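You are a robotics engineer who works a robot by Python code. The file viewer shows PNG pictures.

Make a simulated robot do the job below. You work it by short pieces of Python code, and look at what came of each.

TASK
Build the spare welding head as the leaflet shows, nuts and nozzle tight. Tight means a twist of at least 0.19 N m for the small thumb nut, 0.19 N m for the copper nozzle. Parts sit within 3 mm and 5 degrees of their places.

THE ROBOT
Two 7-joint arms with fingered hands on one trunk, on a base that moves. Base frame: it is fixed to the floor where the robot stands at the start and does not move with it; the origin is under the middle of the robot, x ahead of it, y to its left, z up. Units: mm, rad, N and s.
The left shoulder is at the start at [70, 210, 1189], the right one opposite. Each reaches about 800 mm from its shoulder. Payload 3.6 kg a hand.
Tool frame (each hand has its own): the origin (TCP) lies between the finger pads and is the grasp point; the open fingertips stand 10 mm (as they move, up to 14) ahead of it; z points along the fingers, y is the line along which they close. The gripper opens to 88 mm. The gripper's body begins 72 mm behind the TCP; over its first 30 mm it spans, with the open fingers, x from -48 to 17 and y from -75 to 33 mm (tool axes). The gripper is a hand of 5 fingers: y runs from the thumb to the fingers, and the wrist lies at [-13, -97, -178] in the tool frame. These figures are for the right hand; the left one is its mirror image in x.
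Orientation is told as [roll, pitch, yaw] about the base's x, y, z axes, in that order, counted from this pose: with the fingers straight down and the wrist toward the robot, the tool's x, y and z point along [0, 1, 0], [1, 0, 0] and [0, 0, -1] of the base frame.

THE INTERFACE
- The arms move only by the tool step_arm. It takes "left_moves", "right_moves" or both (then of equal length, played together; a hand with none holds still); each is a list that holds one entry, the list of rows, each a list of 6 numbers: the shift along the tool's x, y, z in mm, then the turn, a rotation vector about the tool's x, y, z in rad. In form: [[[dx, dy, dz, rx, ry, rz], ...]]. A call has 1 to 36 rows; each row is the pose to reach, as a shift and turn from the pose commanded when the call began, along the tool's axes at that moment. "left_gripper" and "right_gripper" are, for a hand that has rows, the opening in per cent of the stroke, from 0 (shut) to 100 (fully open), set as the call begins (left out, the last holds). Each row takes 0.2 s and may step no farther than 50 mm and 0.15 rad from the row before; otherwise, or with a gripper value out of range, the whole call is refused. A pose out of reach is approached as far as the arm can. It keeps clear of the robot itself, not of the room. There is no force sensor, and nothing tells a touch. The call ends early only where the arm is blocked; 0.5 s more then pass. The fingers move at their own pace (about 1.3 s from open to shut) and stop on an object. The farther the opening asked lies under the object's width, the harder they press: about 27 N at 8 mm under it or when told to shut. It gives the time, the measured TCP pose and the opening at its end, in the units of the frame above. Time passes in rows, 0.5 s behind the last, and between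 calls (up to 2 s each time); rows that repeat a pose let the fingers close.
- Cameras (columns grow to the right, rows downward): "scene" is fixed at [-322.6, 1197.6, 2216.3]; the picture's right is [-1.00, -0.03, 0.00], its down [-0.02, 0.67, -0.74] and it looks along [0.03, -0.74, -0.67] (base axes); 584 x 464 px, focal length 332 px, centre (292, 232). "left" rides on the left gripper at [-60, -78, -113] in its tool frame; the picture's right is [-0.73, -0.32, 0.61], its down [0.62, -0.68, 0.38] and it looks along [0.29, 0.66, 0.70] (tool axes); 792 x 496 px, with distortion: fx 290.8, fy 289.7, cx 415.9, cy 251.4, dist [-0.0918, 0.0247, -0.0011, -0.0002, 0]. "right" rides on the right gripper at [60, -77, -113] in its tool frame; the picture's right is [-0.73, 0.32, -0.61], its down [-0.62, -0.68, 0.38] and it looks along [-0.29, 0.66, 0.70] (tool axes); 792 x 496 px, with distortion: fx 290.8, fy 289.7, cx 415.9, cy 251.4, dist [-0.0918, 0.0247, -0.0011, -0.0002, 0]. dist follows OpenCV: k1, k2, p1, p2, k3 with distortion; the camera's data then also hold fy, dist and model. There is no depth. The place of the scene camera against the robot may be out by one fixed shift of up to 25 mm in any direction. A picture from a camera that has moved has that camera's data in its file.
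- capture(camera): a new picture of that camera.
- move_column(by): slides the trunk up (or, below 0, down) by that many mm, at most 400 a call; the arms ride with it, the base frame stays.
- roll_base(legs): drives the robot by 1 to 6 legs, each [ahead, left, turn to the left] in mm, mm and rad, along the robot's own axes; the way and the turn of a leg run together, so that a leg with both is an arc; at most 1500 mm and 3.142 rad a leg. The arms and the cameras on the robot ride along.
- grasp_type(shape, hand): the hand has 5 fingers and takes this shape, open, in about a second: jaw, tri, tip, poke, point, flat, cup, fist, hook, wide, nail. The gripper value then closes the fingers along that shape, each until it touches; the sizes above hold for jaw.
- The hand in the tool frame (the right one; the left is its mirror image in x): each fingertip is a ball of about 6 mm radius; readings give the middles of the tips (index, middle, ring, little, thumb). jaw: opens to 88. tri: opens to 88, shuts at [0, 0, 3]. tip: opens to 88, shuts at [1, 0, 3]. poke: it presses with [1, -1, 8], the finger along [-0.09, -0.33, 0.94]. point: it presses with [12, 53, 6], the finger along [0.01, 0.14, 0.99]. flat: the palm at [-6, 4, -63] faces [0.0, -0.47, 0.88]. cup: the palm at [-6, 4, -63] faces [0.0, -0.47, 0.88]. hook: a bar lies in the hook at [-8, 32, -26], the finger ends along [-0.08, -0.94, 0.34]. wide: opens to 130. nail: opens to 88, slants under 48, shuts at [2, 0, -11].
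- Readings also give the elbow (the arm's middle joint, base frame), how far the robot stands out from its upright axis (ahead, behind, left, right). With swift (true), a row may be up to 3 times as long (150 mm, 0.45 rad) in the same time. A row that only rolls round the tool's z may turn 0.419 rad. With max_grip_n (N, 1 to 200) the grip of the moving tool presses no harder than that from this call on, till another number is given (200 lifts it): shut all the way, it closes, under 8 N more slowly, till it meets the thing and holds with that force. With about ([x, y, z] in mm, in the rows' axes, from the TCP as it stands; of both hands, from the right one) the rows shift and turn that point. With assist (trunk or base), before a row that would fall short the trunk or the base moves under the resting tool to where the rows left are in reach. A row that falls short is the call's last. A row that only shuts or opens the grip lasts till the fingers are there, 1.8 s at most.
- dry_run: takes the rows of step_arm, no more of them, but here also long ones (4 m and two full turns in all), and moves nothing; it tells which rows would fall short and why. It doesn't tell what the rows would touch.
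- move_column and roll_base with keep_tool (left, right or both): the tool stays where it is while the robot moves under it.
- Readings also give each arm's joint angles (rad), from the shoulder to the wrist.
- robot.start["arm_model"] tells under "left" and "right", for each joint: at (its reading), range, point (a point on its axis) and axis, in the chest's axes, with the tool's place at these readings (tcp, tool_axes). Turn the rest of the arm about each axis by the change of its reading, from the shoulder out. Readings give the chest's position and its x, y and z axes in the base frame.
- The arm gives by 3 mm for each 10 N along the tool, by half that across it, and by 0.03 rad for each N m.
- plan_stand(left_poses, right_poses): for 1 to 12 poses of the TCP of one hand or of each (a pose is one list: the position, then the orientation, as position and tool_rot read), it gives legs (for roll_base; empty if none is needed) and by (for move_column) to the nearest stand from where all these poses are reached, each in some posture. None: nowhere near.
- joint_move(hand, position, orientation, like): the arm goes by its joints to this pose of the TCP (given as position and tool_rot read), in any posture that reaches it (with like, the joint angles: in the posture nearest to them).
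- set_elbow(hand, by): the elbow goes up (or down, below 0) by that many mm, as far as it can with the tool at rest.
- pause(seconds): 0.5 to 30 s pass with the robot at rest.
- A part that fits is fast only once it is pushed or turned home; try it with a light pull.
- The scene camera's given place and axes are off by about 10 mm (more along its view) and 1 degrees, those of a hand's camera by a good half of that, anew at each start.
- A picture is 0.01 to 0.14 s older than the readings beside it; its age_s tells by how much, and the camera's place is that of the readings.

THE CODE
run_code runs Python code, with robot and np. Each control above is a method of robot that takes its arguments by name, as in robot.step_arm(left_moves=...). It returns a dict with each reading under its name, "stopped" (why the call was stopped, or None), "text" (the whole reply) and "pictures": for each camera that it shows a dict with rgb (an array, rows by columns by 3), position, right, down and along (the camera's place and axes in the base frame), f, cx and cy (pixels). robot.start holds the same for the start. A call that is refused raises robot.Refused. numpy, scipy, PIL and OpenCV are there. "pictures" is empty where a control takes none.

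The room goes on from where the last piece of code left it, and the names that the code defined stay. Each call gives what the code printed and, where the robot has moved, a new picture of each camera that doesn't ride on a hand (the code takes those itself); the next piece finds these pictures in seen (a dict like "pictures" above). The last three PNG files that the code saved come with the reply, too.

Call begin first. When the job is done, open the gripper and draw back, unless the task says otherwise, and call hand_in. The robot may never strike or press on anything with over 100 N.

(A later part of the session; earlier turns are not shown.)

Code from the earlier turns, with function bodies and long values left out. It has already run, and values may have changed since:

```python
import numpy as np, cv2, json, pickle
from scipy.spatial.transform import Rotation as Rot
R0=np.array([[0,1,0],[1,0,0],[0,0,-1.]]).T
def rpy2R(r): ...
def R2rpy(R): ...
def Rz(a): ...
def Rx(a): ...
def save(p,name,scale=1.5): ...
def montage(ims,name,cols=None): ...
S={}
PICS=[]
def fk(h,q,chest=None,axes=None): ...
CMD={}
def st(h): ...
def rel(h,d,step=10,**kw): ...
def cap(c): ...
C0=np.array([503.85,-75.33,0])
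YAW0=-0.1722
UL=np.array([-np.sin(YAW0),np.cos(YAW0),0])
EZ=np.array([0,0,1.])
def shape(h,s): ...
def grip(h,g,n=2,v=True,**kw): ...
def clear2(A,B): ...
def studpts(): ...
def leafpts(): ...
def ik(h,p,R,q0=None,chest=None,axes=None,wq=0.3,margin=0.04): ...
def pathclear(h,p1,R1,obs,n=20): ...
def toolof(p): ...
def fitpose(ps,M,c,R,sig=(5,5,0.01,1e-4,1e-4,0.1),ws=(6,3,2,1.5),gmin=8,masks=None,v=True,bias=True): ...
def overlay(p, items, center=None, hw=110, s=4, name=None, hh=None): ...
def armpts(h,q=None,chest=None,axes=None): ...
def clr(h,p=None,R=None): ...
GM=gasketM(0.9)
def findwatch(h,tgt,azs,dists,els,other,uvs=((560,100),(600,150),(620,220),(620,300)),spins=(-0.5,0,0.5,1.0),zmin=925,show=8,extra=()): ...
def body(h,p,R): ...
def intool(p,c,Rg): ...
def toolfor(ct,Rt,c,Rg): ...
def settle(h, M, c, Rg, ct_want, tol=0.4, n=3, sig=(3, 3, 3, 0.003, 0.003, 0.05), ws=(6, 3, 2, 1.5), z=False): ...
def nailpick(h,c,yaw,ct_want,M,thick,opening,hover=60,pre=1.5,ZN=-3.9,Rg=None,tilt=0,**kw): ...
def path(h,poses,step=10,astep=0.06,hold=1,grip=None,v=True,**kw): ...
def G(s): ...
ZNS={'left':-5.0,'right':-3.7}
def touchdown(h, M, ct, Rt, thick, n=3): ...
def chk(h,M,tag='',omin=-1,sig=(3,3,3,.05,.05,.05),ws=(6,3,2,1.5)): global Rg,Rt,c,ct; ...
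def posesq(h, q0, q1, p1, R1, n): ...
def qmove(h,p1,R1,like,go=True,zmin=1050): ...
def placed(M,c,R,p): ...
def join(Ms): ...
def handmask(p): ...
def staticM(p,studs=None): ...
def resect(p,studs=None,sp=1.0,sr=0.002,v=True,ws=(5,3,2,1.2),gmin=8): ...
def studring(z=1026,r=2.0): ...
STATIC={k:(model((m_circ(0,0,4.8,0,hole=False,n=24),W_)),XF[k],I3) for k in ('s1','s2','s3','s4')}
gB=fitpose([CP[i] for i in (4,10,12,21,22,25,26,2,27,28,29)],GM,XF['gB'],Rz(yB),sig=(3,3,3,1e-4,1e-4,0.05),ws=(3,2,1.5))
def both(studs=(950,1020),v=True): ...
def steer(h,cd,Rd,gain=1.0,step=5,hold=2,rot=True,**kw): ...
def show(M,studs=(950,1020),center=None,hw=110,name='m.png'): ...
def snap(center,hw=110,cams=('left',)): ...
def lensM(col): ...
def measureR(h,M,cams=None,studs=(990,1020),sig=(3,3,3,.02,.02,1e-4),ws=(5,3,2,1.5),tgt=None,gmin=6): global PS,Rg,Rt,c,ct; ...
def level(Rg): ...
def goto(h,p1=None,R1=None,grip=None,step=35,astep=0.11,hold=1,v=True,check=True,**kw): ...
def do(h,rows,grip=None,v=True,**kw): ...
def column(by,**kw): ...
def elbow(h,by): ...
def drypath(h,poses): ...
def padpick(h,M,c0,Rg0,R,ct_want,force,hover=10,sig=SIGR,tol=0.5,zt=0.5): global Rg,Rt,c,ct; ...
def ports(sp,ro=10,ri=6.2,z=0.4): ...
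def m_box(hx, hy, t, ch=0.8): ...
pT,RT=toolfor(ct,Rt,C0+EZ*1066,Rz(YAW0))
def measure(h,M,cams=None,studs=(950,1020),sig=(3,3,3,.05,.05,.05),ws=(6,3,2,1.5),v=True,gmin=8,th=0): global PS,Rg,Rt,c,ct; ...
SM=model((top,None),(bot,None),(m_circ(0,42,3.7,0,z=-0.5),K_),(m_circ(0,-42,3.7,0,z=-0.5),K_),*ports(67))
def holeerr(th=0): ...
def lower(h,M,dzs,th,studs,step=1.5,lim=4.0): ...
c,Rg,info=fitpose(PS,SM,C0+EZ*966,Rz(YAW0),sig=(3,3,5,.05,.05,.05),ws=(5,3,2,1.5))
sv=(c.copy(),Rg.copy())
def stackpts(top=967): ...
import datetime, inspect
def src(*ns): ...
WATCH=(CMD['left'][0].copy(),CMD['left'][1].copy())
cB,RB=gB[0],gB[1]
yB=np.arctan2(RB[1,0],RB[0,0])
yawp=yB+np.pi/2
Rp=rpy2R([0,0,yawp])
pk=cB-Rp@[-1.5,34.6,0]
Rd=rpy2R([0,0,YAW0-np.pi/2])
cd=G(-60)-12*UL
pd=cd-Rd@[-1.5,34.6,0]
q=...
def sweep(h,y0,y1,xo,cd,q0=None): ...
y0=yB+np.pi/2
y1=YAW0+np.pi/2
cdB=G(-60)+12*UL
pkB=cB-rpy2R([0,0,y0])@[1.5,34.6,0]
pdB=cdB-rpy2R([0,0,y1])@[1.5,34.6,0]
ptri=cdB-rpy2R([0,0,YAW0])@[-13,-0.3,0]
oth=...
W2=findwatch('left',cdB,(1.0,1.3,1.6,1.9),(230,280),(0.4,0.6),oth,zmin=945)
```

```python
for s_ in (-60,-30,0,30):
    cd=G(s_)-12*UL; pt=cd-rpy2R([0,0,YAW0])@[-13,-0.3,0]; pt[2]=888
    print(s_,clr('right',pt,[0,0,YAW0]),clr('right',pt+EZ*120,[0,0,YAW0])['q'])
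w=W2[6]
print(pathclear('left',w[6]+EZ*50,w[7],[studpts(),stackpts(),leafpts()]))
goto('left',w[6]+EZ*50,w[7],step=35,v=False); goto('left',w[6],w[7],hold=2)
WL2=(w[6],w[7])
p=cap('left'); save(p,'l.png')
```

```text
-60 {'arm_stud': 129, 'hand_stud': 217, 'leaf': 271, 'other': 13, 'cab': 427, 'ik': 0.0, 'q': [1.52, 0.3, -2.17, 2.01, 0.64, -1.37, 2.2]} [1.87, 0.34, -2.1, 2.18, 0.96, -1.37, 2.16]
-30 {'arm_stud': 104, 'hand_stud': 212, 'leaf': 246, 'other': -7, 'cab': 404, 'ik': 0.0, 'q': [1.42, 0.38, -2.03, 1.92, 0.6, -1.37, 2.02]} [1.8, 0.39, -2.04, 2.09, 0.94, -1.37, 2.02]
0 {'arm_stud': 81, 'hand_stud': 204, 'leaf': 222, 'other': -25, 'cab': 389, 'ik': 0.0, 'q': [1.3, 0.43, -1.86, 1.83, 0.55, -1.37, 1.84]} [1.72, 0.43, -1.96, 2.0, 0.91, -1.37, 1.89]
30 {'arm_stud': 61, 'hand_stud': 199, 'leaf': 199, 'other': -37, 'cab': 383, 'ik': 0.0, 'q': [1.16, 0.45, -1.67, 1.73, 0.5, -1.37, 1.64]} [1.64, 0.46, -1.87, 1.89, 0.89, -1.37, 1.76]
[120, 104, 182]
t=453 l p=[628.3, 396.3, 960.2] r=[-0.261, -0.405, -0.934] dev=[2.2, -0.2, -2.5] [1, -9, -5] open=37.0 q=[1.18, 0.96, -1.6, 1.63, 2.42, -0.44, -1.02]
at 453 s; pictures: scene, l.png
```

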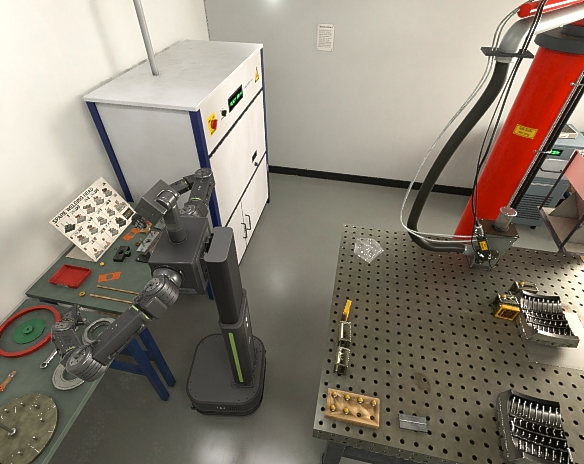

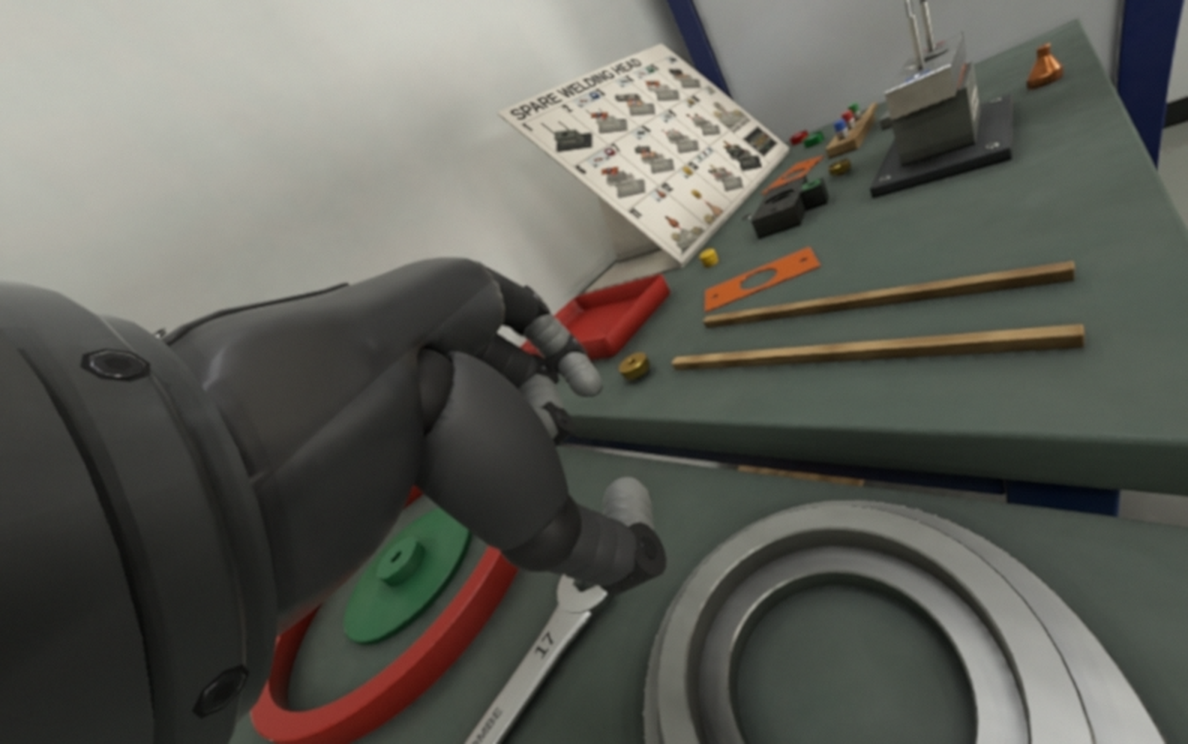

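```python
rel('right',[0,0,25],step=25,v=False)
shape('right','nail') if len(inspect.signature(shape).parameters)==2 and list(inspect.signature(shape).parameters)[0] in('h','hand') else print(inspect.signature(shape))
goto('right',[pkB[0],pkB[1],1092],[0,0,y0],grip=35/0.88,max_grip_n=5)
goto('right',[pkB[0],pkB[1],980],step=30); print(clr('right'),S['right_elbow'] if 'right_elbow' in S else [k for k in S])
q,e=ik('right',pkB,rpy2R([0,0,y0])); print(clear2(armpts('right',q),studpts()),q)
p=cap('right'); save(p,'r.png')
```

```text
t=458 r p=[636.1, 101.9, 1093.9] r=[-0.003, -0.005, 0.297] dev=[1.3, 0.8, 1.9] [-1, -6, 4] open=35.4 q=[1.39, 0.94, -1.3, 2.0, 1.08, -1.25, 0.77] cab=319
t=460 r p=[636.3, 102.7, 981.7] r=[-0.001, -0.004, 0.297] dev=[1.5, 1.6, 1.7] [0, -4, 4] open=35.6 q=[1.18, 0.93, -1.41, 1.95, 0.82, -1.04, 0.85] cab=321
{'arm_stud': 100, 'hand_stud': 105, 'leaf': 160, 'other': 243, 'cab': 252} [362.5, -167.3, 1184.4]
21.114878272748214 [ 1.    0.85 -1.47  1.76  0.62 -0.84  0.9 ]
at 460 s; pictures: scene, r.png
```

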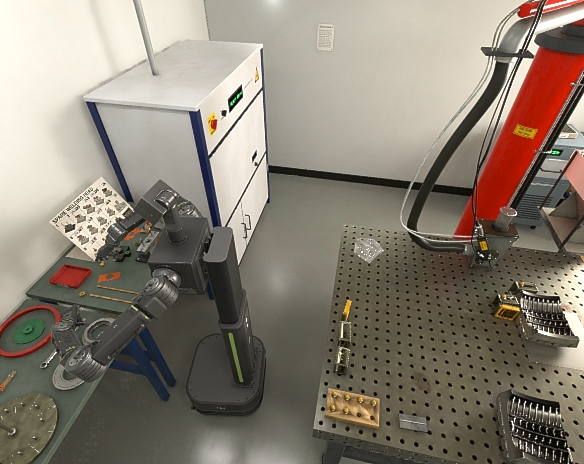

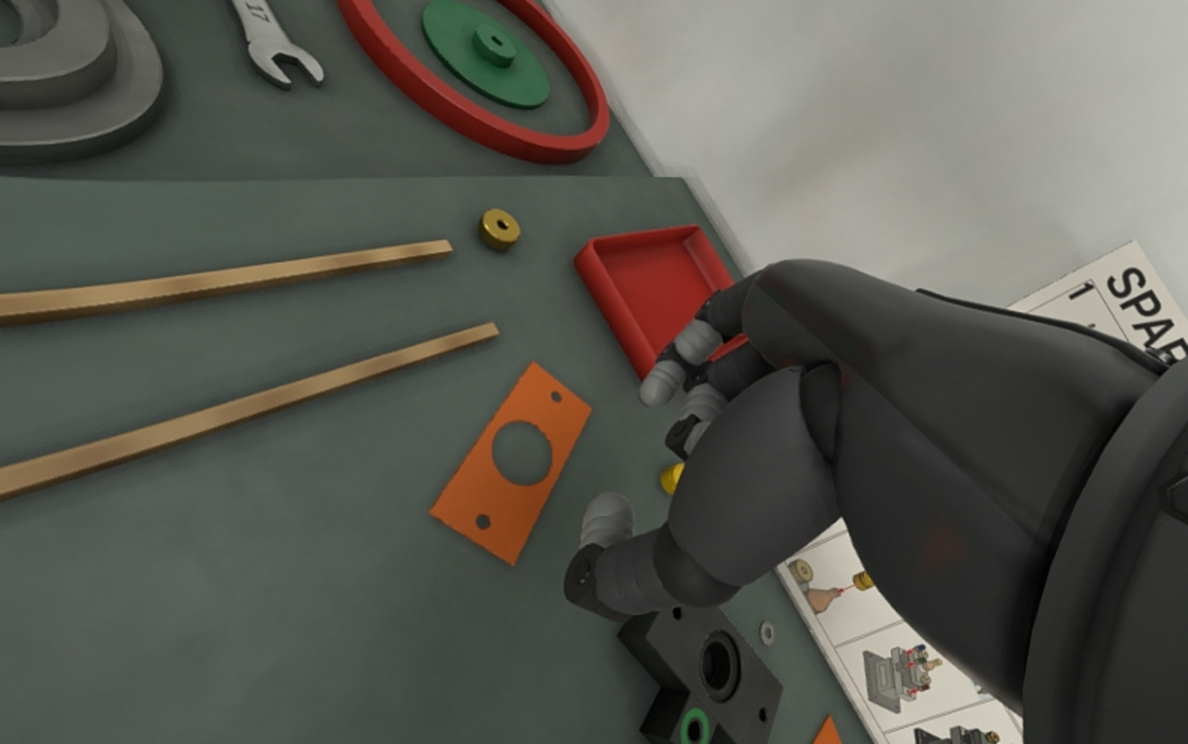

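```python
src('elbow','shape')
elbow('right',50); print(clr('right'),st('right'))
q,e=ik('right',pkB,rpy2R([0,0,y0])); print(clear2(armpts('right',q),studpts()),q)
p=cap('right'); cB,RB,info=fitpose(p,GM,cB,RB,v=False); yB=np.arctan2(RB[1,0],RB[0,0]); print(cB,yB,info)
y0=yB+np.pi/2
goto('right',[pkB[0],pkB[1],930],step=25); print(clr('right'))
```

```text
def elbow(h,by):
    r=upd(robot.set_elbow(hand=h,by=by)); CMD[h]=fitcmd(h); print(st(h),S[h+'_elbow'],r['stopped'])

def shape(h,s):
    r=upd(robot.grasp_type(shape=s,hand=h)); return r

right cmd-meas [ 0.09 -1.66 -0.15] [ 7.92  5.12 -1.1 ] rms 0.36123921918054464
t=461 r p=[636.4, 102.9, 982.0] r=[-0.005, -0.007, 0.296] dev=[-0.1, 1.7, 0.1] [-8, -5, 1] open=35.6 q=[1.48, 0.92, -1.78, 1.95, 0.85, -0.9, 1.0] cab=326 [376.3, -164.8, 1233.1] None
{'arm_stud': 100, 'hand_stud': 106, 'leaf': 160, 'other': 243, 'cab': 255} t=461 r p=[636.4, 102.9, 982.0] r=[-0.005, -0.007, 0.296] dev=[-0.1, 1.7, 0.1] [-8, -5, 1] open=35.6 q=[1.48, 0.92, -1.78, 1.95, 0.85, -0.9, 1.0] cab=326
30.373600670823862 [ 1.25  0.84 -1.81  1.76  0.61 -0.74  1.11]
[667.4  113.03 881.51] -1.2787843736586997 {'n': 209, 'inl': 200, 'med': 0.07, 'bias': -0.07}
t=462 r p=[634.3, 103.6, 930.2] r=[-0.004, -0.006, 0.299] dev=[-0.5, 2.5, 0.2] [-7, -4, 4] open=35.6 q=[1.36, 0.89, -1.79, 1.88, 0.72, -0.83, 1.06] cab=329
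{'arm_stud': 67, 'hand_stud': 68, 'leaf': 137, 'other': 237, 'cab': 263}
at 462 s; pictures: scene
```

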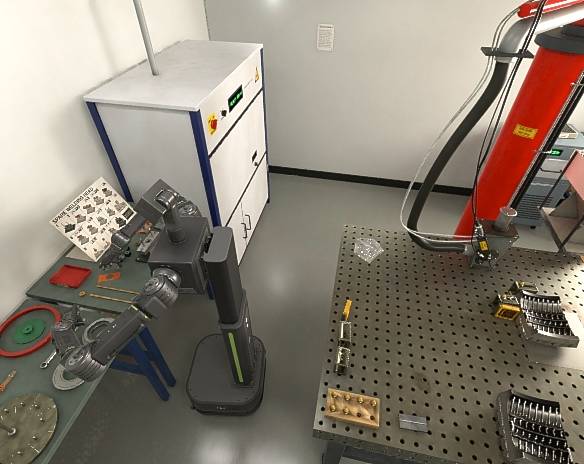

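```python
STATIC.pop('gB',None); STATIC.pop('g1',None); STATIC['sv']=(SM,*sv) if len(sv)==2 else (SM,sv[0],sv[1])
print({k:type(v) for k,v in STATIC.items()},len(STATIC['gC']))
p,ct,Rt=nailpick('right',cB,y0,[1.5,34.6],GM,0.9,35,hover=30,pre=1.2,ZN=ZNS['right'],Rg=RB,tilt=-0.012)
ct,Rt=touchdown('right',GM,ct,Rt,0.9)
p=cap('right'); t,R=toolof(p); overlay(p,[(GM,t+R@ct,R@Rt)],center=t,hw=90,s=5,name='m.png'); print(clr('right'))
```

```text
{'s1': <class 'tuple'>, 's2': <class 'tuple'>, 's3': <class 'tuple'>, 's4': <class 'tuple'>, 'gC': <class 'tuple'>, 'pgreen': <class 'tuple'>, 'nut1': <class 'tuple'>, 'sv': <class 'tuple'>} 3
 settle [ 0.25 34.63  1.86] [ 0.01 -0.    1.57] {'n': 164, 'inl': 155, 'med': 0.1, 'bias': -0.1}
 settle [ 0.71 34.92  1.98] [ 0.01 -0.    1.57] {'n': 164, 'inl': 152, 'med': 0.1, 'bias': -0.1}
 settle [ 2.   35.08  1.97] [ 0.01 -0.    1.57] {'n': 166, 'inl': 154, 'med': 0.09, 'bias': -0.12}
gap 6.225395027994512
t=466 r p=[635.5, 100.3, 873.9] r=[-0.006, -0.011, 0.296] dev=[-0.1, 0.5, -1.6] [-6, -1, 4] open=35.6 q=[1.27, 0.85, -1.83, 1.78, 0.6, -0.74, 1.13] cab=343
t=465.7 open=35.6 in tool [ 2.11 34.4  -5.15] z0 -5.48 slope dz/dx -0.0055 dz/dy 0.0099 yaw -1.5719 {'n': 151, 'inl': 142, 'med': 0.11, 'bias': -0.09}
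{'arm_stud': 29, 'hand_stud': 41, 'leaf': 119, 'other': 234, 'cab': 273}
at 466 s; pictures: scene, m.png
```

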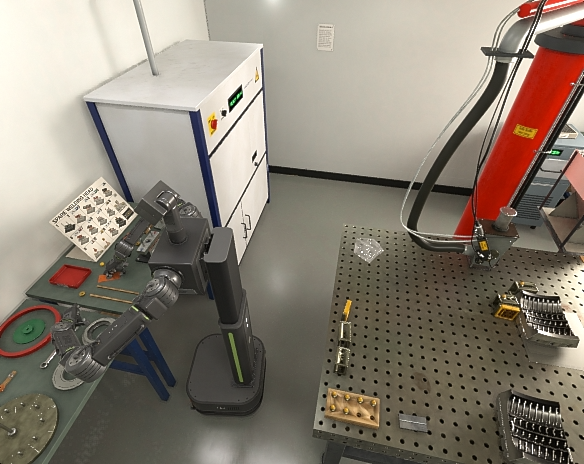

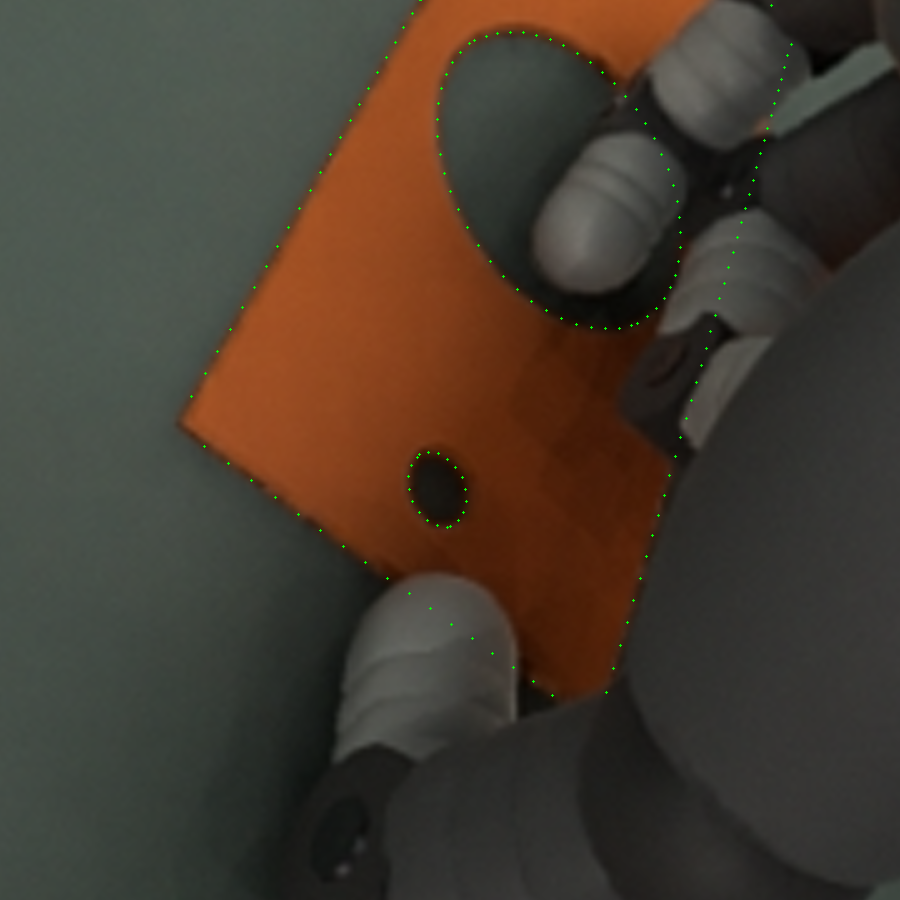

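```python
def carry_to_sticks(h,cd,Rd,via=None,lift=16):
    global ct,Rt
    grip(h,0,n=2,max_grip_n=5)
    rel(h,[0,0,5],step=3,hold=1,v=False)
    if not chk(h,GM,'lift5',omin=27) or ct[2]>-2.5: print('not held'); return False
    P0,Rc=CMD[h]; c0=P0+Rc@ct; R0g=Rc@Rt
    yg=np.arctan2(R0g[1,0],R0g[0,0]); dy=(np.arctan2(Rd[1,0],Rd[0,0])-yg+np.pi/2)%np.pi-np.pi/2
    R1=Rz(dy)@Rc; p1=cd-R1@ct; p1[2]=P0[2]+lift-5
    print('turn',dy,p1)
    path(h,[(P0+EZ*(lift-5),None,6)]+([] if via is None else via)+[(p1,R1,22)],astep=0.12,hold=1,v=False)
    return chk(h,GM,'there',omin=27)
cdB=G(-60)-12*UL
ok=carry_to_sticks('right',cdB,Rz(YAW0))
t,R=toolof(PICS[-1]); print(c,Rg[:,2])
if ok:
    dz=c[2]-(889.2+1.5); print('dz',dz)
    rel('right',[0,0,-max(0,min(dz,8))],step=3,hold=1,v=False); chk('right',GM,'down')
    grip('right',37/0.88,n=2); rel('right',[0,0,20],step=8,v=False)
p=cap('right'); save(p,'r.png'); save(cap('left'),'l.png')
```

```text
open 28.5 [[2.2, 20.0, -10.4], [-7.0, -3.1, -46.6], [-21.3, -6.6, -51.9], [-29.8, -6.0, -56.6], [1.5, -21.8, -10.9]] dev [-0.   0.4 -1.4]
lift5 t=468.0 open=27.6 [ 1.02 34.83 -4.09] [-0.013, -0.056, 1.591] {'n': 151, 'inl': 129, 'med': 0.09, 'bias': -0.05} 
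turn 1.1267217885608076 [529.77 186.92 891.5 ]
there t=470.9 open=27.8 [ 1.02 34.88 -3.59] [-0.022, -0.083, 1.593] {'n': 155, 'inl': 132, 'med': 0.12, 'bias': 0.01} 
[533.48 220.23 894.55] [-0.06  0.04  1.  ]
dz 3.8529536246581984
down t=471.6 open=27.8 [ 0.92 35.14 -3.36] [-0.027, -0.085, 1.592] {'n': 150, 'inl': 127, 'med': 0.12, 'bias': 0.04} 
open 37.3 [[0.9, 25.0, -9.8], [-7.2, -2.4, -39.3], [-20.9, -6.0, -47.5], [-31.0, -6.3, -52.7], [1.2, -25.3, -11.2]] dev [1.  0.1 0.2]
at 474 s; pictures: scene, r.png, l.png
```

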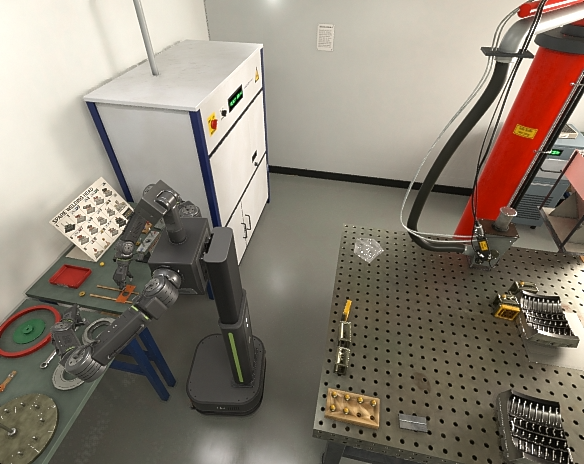

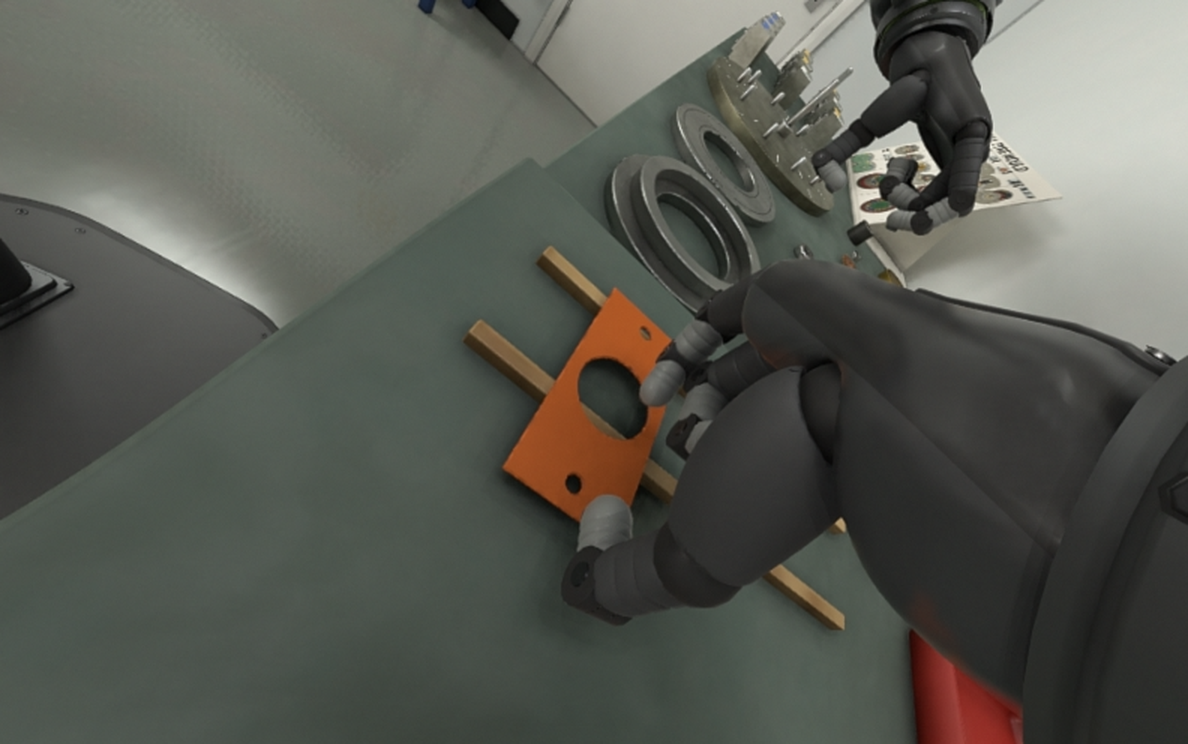

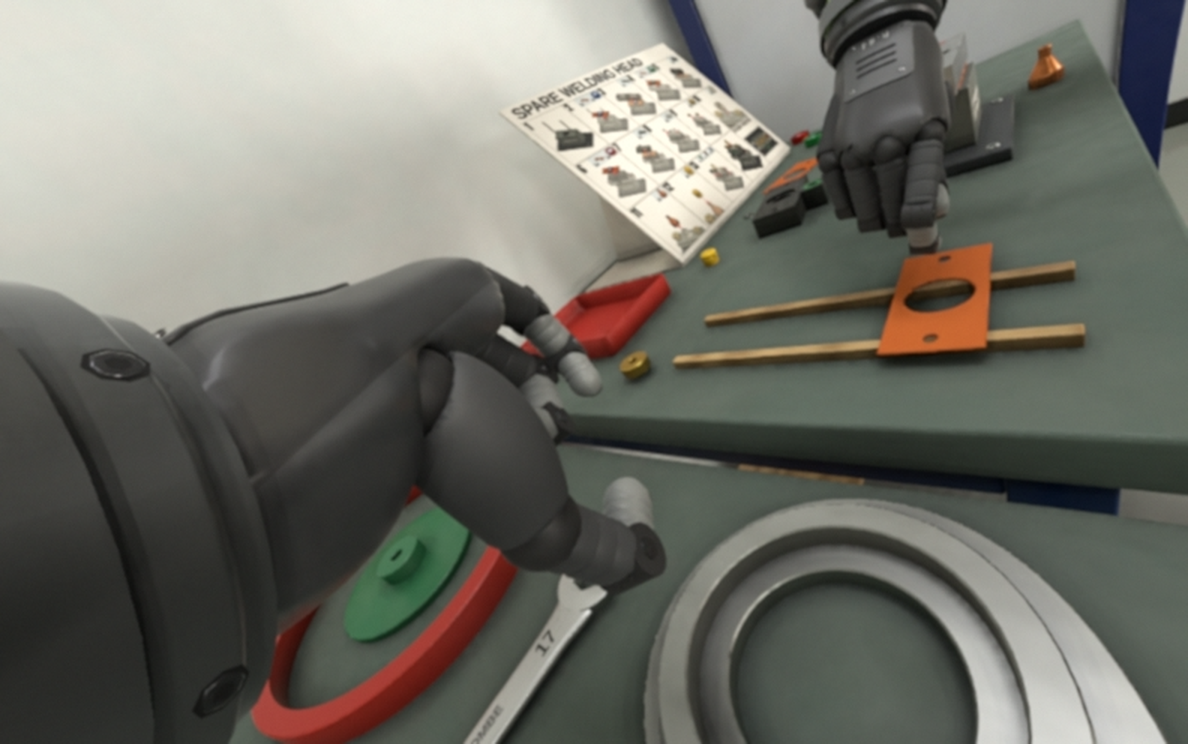

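```python
p=cap('right'); cS,RS,info=fitpose(p,GM,np.r_[cdB[:2],890.5],Rz(YAW0),sig=(5,5,1,.003,.003,.1),v=False); yS=np.arctan2(RS[1,0],RS[0,0]); print(cS,yS,info)
rel('right',[0,0,40],step=20,v=False)
shape('right','tri')
Rtri=rpy2R([0,0,yS]); ctw=np.array([-13,-0.3,2.0]); pk=cS-Rtri@ctw
goto('right',pk+EZ*50,Rtri,grip=56/0.88,astep=0.12,max_grip_n=6); print(clr('right'))
goto('right',pk+EZ*10,step=15,hold=2,v=False)
p,ct,Rt=settle('right',GM,cS,RS,ctw,sig=(3,3,1,.003,.003,.05))
rel('right',[0,0,-(ct[2]-ctw[2])],step=4,hold=2)
p,ct,Rt=settle('right',GM,cS,RS,ctw,sig=(3,3,2,.003,.003,.05),tol=0.7,n=2,z=True)
t,R=toolof(p); overlay(p,[(GM,t+R@ct,R@Rt)],center=t,hw=110,s=4,name='m.png'); save(cap('left'),'l.png')
```

```text
[533.51 219.78 888.68] -0.1625136114890987 {'n': 177, 'inl': 164, 'med': 0.12, 'bias': -0.02}
t=480 r p=[535.5, 234.6, 939.8] r=[0.001, -0.001, -0.16] dev=[-0.4, 2.0, -0.9] [1, -1, 3] open=55.4 q=[1.62, 0.34, -2.12, 2.1, 0.72, -1.41, 2.17] cab=485
{'arm_stud': 167, 'hand_stud': 215, 'leaf': 289, 'other': 141, 'cab': 418}
 settle [-11.93  -0.74  11.07] [0. 0. 0.] {'n': 127, 'inl': 125, 'med': 0.07, 'bias': 0.06}
 settle [-12.44  -0.44  11.05] [0. 0. 0.] {'n': 126, 'inl': 125, 'med': 0.1, 'bias': 0.08}
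 settle [-13.58  -0.42  11.55] [0. 0. 0.] {'n': 125, 'inl': 123, 'med': 0.11, 'bias': 0.1}
t=484 r p=[536.7, 234.1, 890.1] r=[0.001, -0.001, -0.16] dev=[1.1, -0.2, -1.0] [1, -1, 3] open=55.4 q=[1.61, 0.23, -2.29, 2.01, 0.66, -1.3, 2.3] cab=519
 settle [-13.78  -0.48   1.61] [0. 0. 0.] {'n': 120, 'inl': 116, 'med': 0.12, 'bias': 0.12}
 settle [-12.95  -0.56   1.9 ] [0. 0. 0.] {'n': 121, 'inl': 117, 'med': 0.09, 'bias': 0.13}
at 484 s; pictures: scene, m.png, l.png
```

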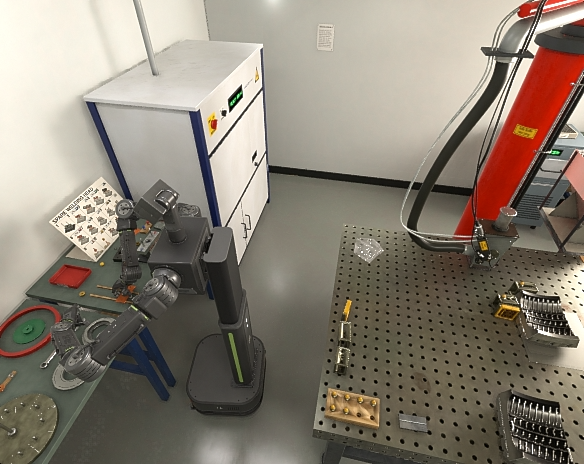

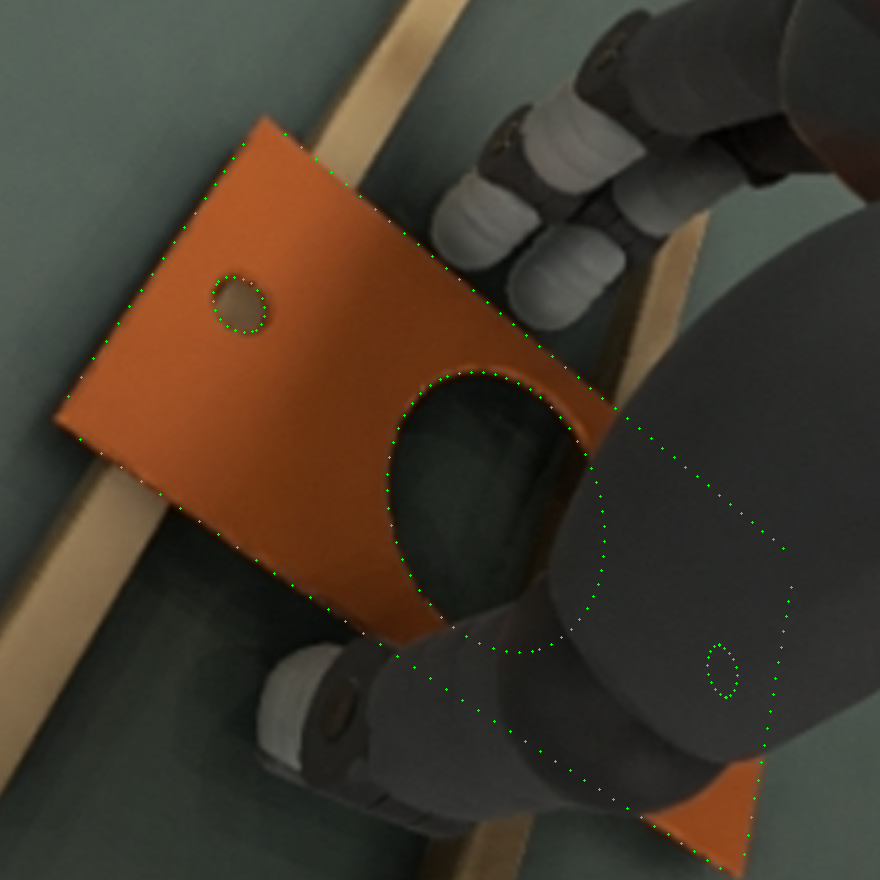

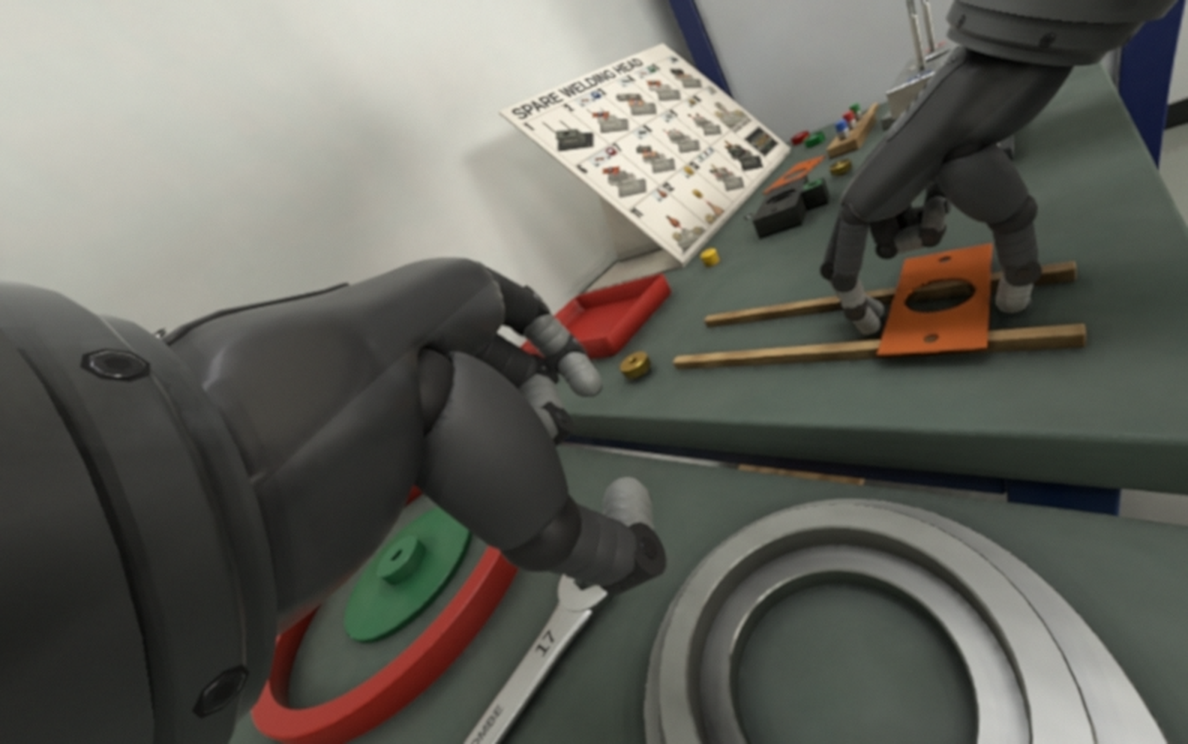

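```python
grip('right',0,n=3,max_grip_n=6)
save(cap('left'),'l0.png')
rel('right',[0,0,5],step=3,hold=3)
p=cap('right'); save(p,'r.png'); save(cap('left'),'l.png'); print(S['right_fingertips'])
```

```text
open 25.4 [[7.2, 17.9, 3.3], [-7.3, 17.1, 1.7], [-20.4, -6.0, -51.2], [-31.5, -6.5, -56.7], [-0.3, -15.7, 1.8]] dev [ 0.8 -0.6 -0.5]
t=488 r p=[535.0, 234.0, 897.1] r=[-0.002, 0.0, -0.163] dev=[-0.3, 0.5, 0.6] [-2, 0, 0] open=7.1 q=[1.62, 0.24, -2.28, 2.03, 0.68, -1.31, 2.3] cab=517
[[7.0, 11.8, 2.6], [-7.2, 6.9, 4.4], [-20.3, -7.1, -47.1], [-30.7, -6.9, -51.7], [-0.2, -11.0, 3.1]]
at 488 s; pictures: scene, l0.png, r.png, l.png
```

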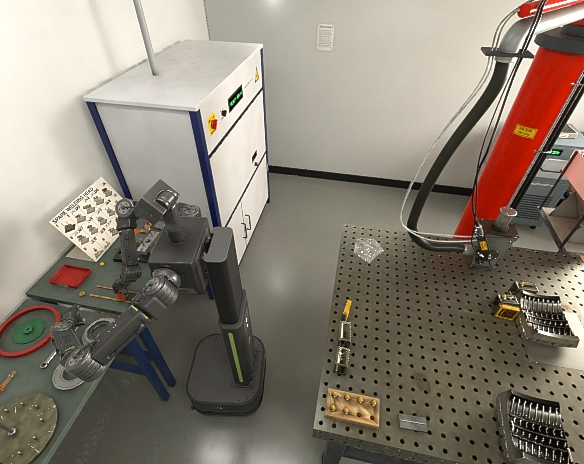

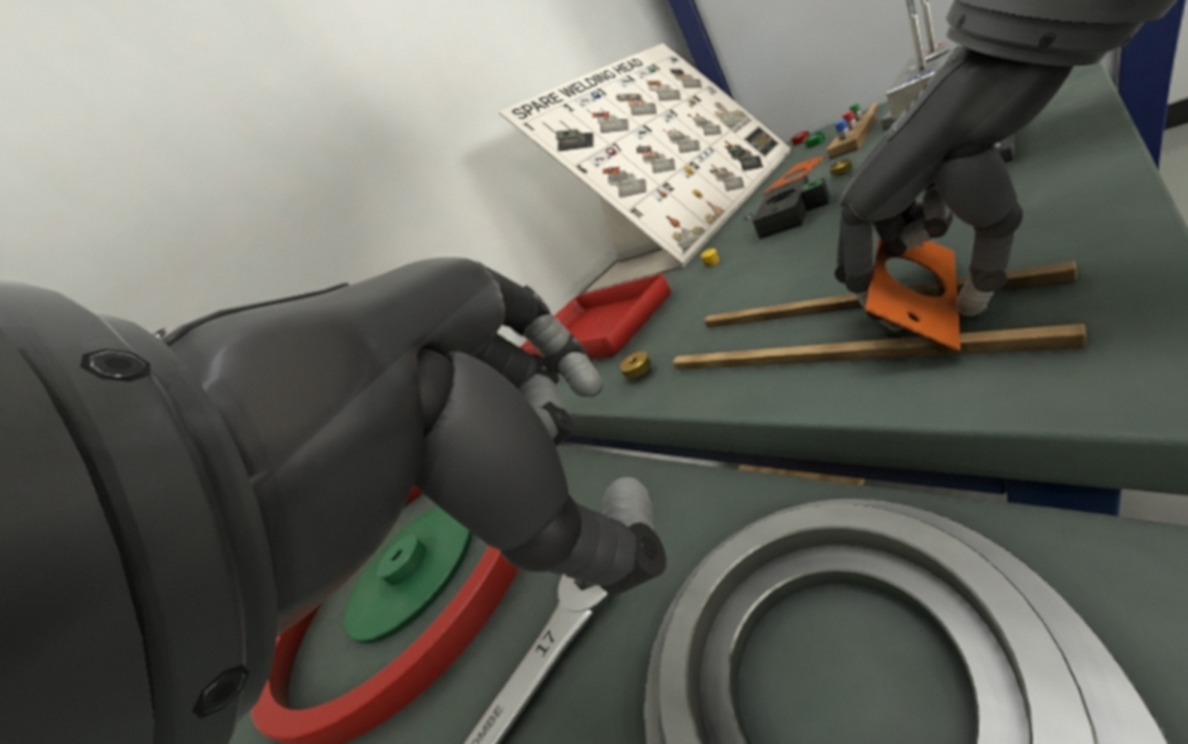

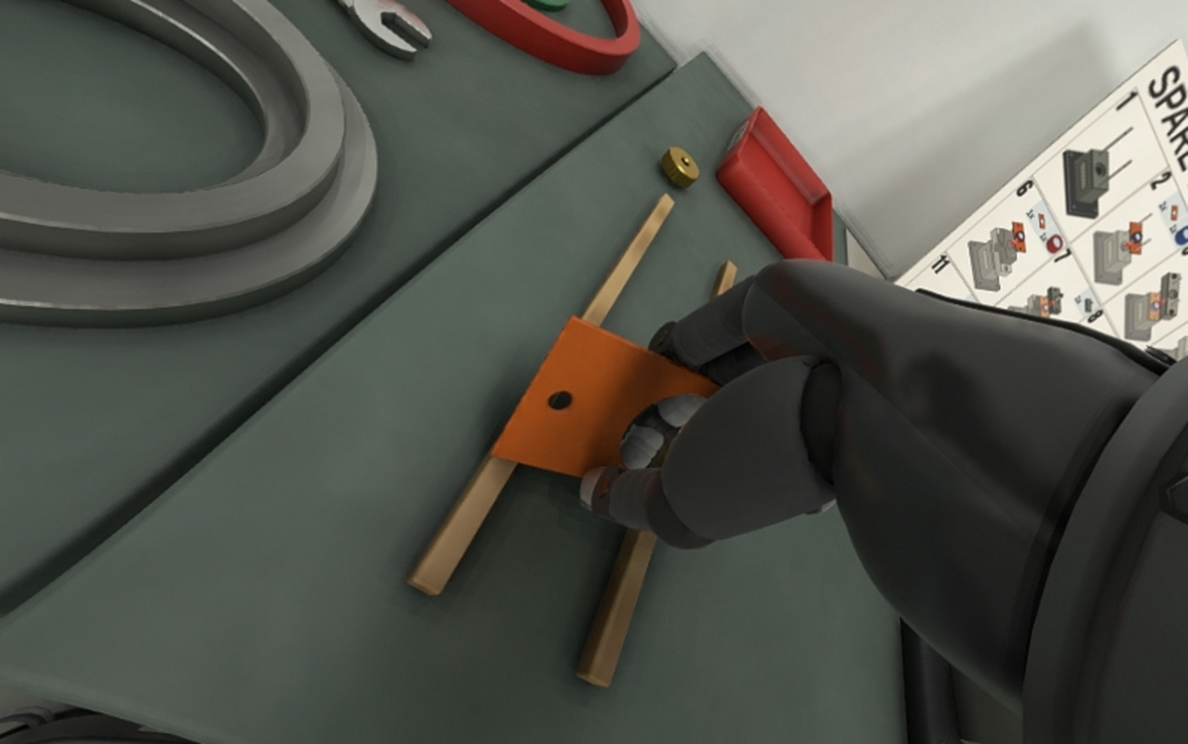

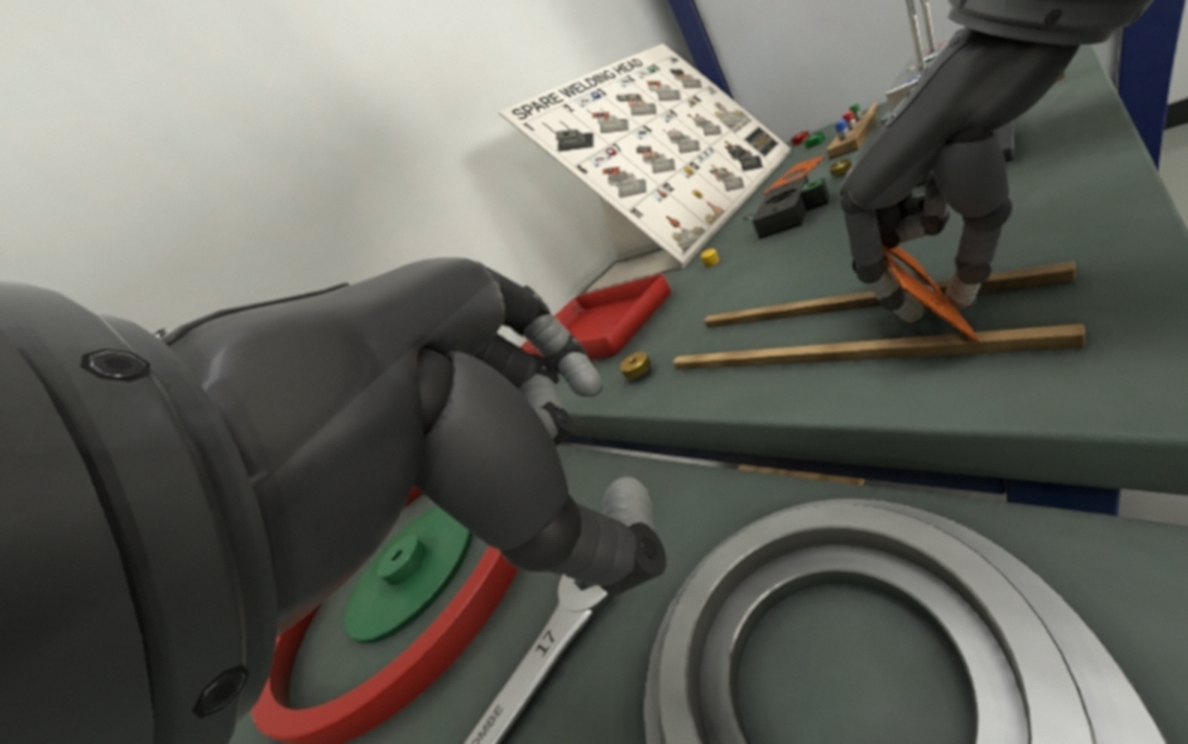

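```python
rel('right',[0,0,12],step=4,hold=3)
p=cap('right'); t,R=toolof(p)
best=None
for ax in (-1.0,-1.14,-1.3):
  for sk in (-0.2,0,0.2):
    for dy in (-3,0,3):
        Rt0=Rx(ax)@R0.T@Rz(sk); ct0=np.array([-12,9.5+dy*0.4,-8-dy])
        try: c1,R1,info=fitpose(p,GM,t+R@ct0,R@Rt0,sig=(5,5,5,.2,.2,.2),ws=(14,9,6,3,2,1.5),v=False)
        except Exception as e: continue
        if best is None or info['inl']>best[2]['inl']: best=(c1,R1,info)
c,Rg,info=best; ct,Rt=intool(p,c,Rg); print(ct,Rot.from_matrix(Rt@R0).as_rotvec(),info,S['right_opening'],S['right_fingertips'])
pl=cap('left')
montage([overlay(p,[(GM,c,Rg)],center=c,hw=100,s=4.5),overlay(pl,[(GM,c,Rg)],center=c,hw=75,s=6)],'m.png')
```

```text
t=489 r p=[536.5, 234.3, 909.1] r=[0.001, 0.0, -0.16] dev=[1.2, 0.8, 0.6] [1, 0, 3] open=4.7 q=[1.65, 0.25, -2.26, 2.05, 0.7, -1.32, 2.28] cab=510
[-12.25  10.44  -8.02] [-1.11  0.15 -0.2 ] {'n': 87, 'inl': 87, 'med': 0.08, 'bias': 0.19} 4.7 [[7.6, 6.7, 2.0], [-8.6, 4.9, 1.9], [-20.3, -4.0, -54.4], [-31.5, -5.6, -59.2], [-0.7, -4.8, 1.2]]
at 489 s; pictures: scene, m.png
```

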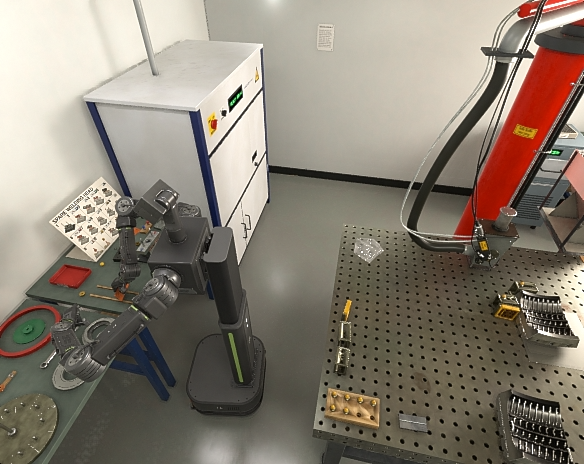

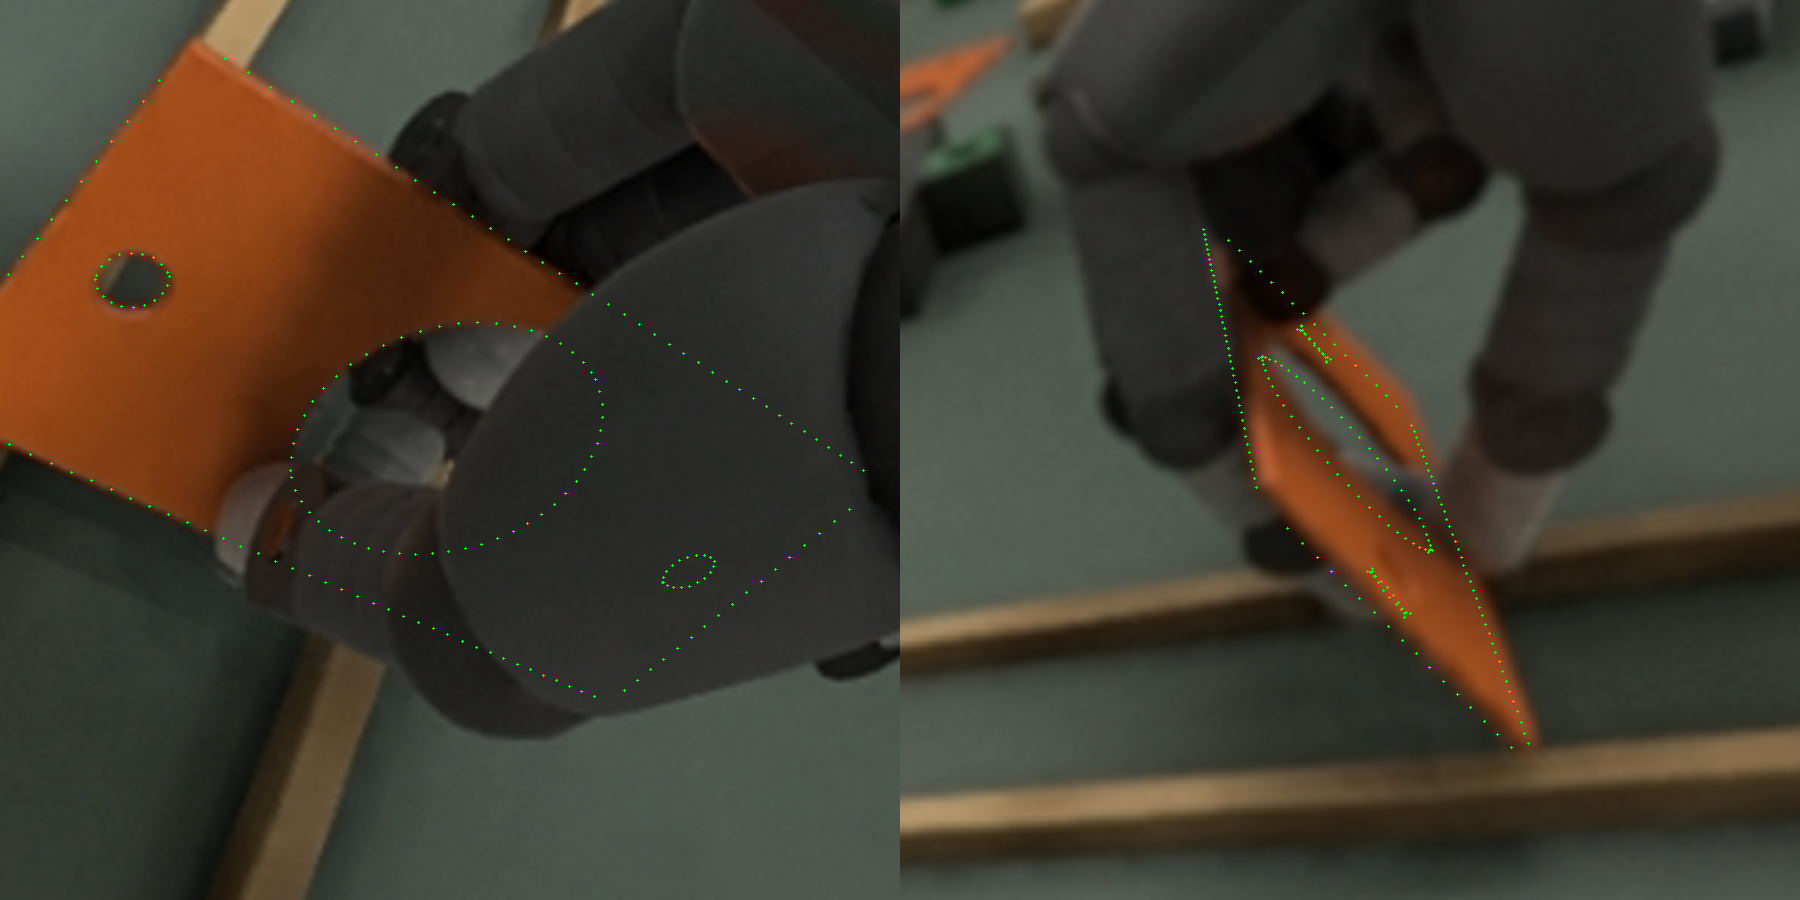

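```python
print('old',pT,R2rpy(RT))
goto('right',CMD['right'][0]+[0,-20,80],step=25,v=False); chk('right',GM,'up')
pT,RT=toolfor(ct,Rt,C0+EZ*1100,Rz(YAW0+np.pi)); print(pT,R2rpy(RT))
goto('right',[560,130,1090],step=30); chk('right',GM,'up2'); print(clr('right'))
try: qmove('right',pT,RT,[1.0,1.6,-1.55,2.25,0.8,-0.7,-1.9],go=False)
except AssertionError as e: print('assert',e)
```

```text
old [ 505.5   -67.96 1061.77] [-0.01  0.01 -0.18]
up t=490.9 open=4.3 [-12.25  10.4   -8.17] [-1.112, 0.143, -0.195] {'n': 87, 'inl': 85, 'med': 0.08, 'bias': 0.17} 
[ 512.03  -91.12 1102.93] [-0.45  1.06  2.48]
t=492 r p=[560.6, 129.2, 1089.8] r=[0.001, 0.0, -0.16] dev=[0.6, -0.8, -0.2] [1, 0, 3] open=4.2 q=[2.21, 0.7, -2.25, 2.3, 1.09, -1.18, 1.85] cab=371
up2 t=492.5 open=4.2 [-12.27  10.48  -8.08] [-1.113, 0.143, -0.195] {'n': 85, 'inl': 84, 'med': 0.06, 'bias': 0.2} 
{'arm_stud': 203, 'hand_stud': 154, 'leaf': 291, 'other': 251, 'cab': 303}
rows 30 lowest 1058 q1 [ 1.23  1.74 -1.24  2.42  1.32 -1.09 -2.08] xy range [ 512.03  -91.12 1071.63] [ 554.59  129.09 1102.93]
at 493 s; pictures: scene
```

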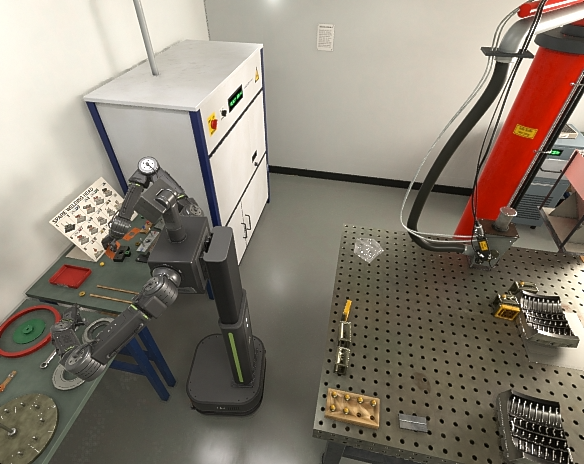

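```python
def qcheck(h,p1,R1,like,corners):
    q1,e=ik(h,p1,R1,q0=like,wq=0.05); P=posesq(h,np.array(S[h+'_joint angles']),q1,np.array(p1,float),R1,40)
    pts=np.array([a[0]+a[1]@(ct+Rt@k) for a in P for k in corners])
    return round(clear2((pts,np.zeros(len(pts))),studpts())),round(pts[:,2].min())
GC=[np.array([a,b,0.]) for a in(-24,0,24) for b in(-52,-26,0,26,52)]
elbow('right',-70)
pT,RT=toolfor(ct,Rt,C0+EZ*1100,Rz(YAW0+np.pi)); LIKE=[1.0,1.6,-1.55,2.25,0.8,-0.7,-1.9]
cl=qcheck('right',pT,RT,LIKE,GC); print(cl)
assert cl[0]>20
qmove('right',pT,RT,LIKE)
chk('right',GM,'over'); print(clr('right'))
save(cap('right'),'r.png')
```

```text
right cmd-meas [-0.74  1.17  0.51] [-1.05  0.18 -1.1 ] rms 0.48430754569492823
t=494 r p=[560.3, 129.4, 1089.4] r=[0.001, 0.0, -0.16] dev=[0.7, -1.2, -0.5] [1, 0, 1] open=3.2 q=[1.93, 0.82, -1.94, 2.3, 1.03, -1.39, 1.72] cab=346 [386.3, -146.1, 1332.4] None
(29, 1050)
rows 30 lowest 1058 q1 [ 1.23  1.74 -1.24  2.42  1.32 -1.09 -2.07] xy range [ 511.99  -91.15 1071.89] [ 555.33  124.78 1103.05]
t=497 r p=[528.0, 15.2, 1070.1] r=[-0.471, 0.37, 1.087] dev=[0.7, -0.1, -1.9] [-5, 3, 1] open=2.6 q=[2.14, 1.21, -2.2, 2.37, 1.22, -1.08, -0.09] cab=261
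t=502 r p=[511.9, -91.8, 1101.8] r=[-0.446, 1.066, 2.488] dev=[-0.1, -0.7, -1.3] [-3, 1, 1] open=0.5 q=[2.1, 1.75, -2.01, 2.43, 1.3, -1.26, -2.12] cab=211
over t=501.6 open=0.5 [-12.69  10.22  -6.35] [-1.154, 0.246, -0.197] {'n': 84, 'inl': 72, 'med': 0.09, 'bias': 0.34} 
{'arm_stud': 159, 'hand_stud': 57, 'leaf': 310, 'other': 444, 'cab': 139}
at 502 s; pictures: scene, r.png
```

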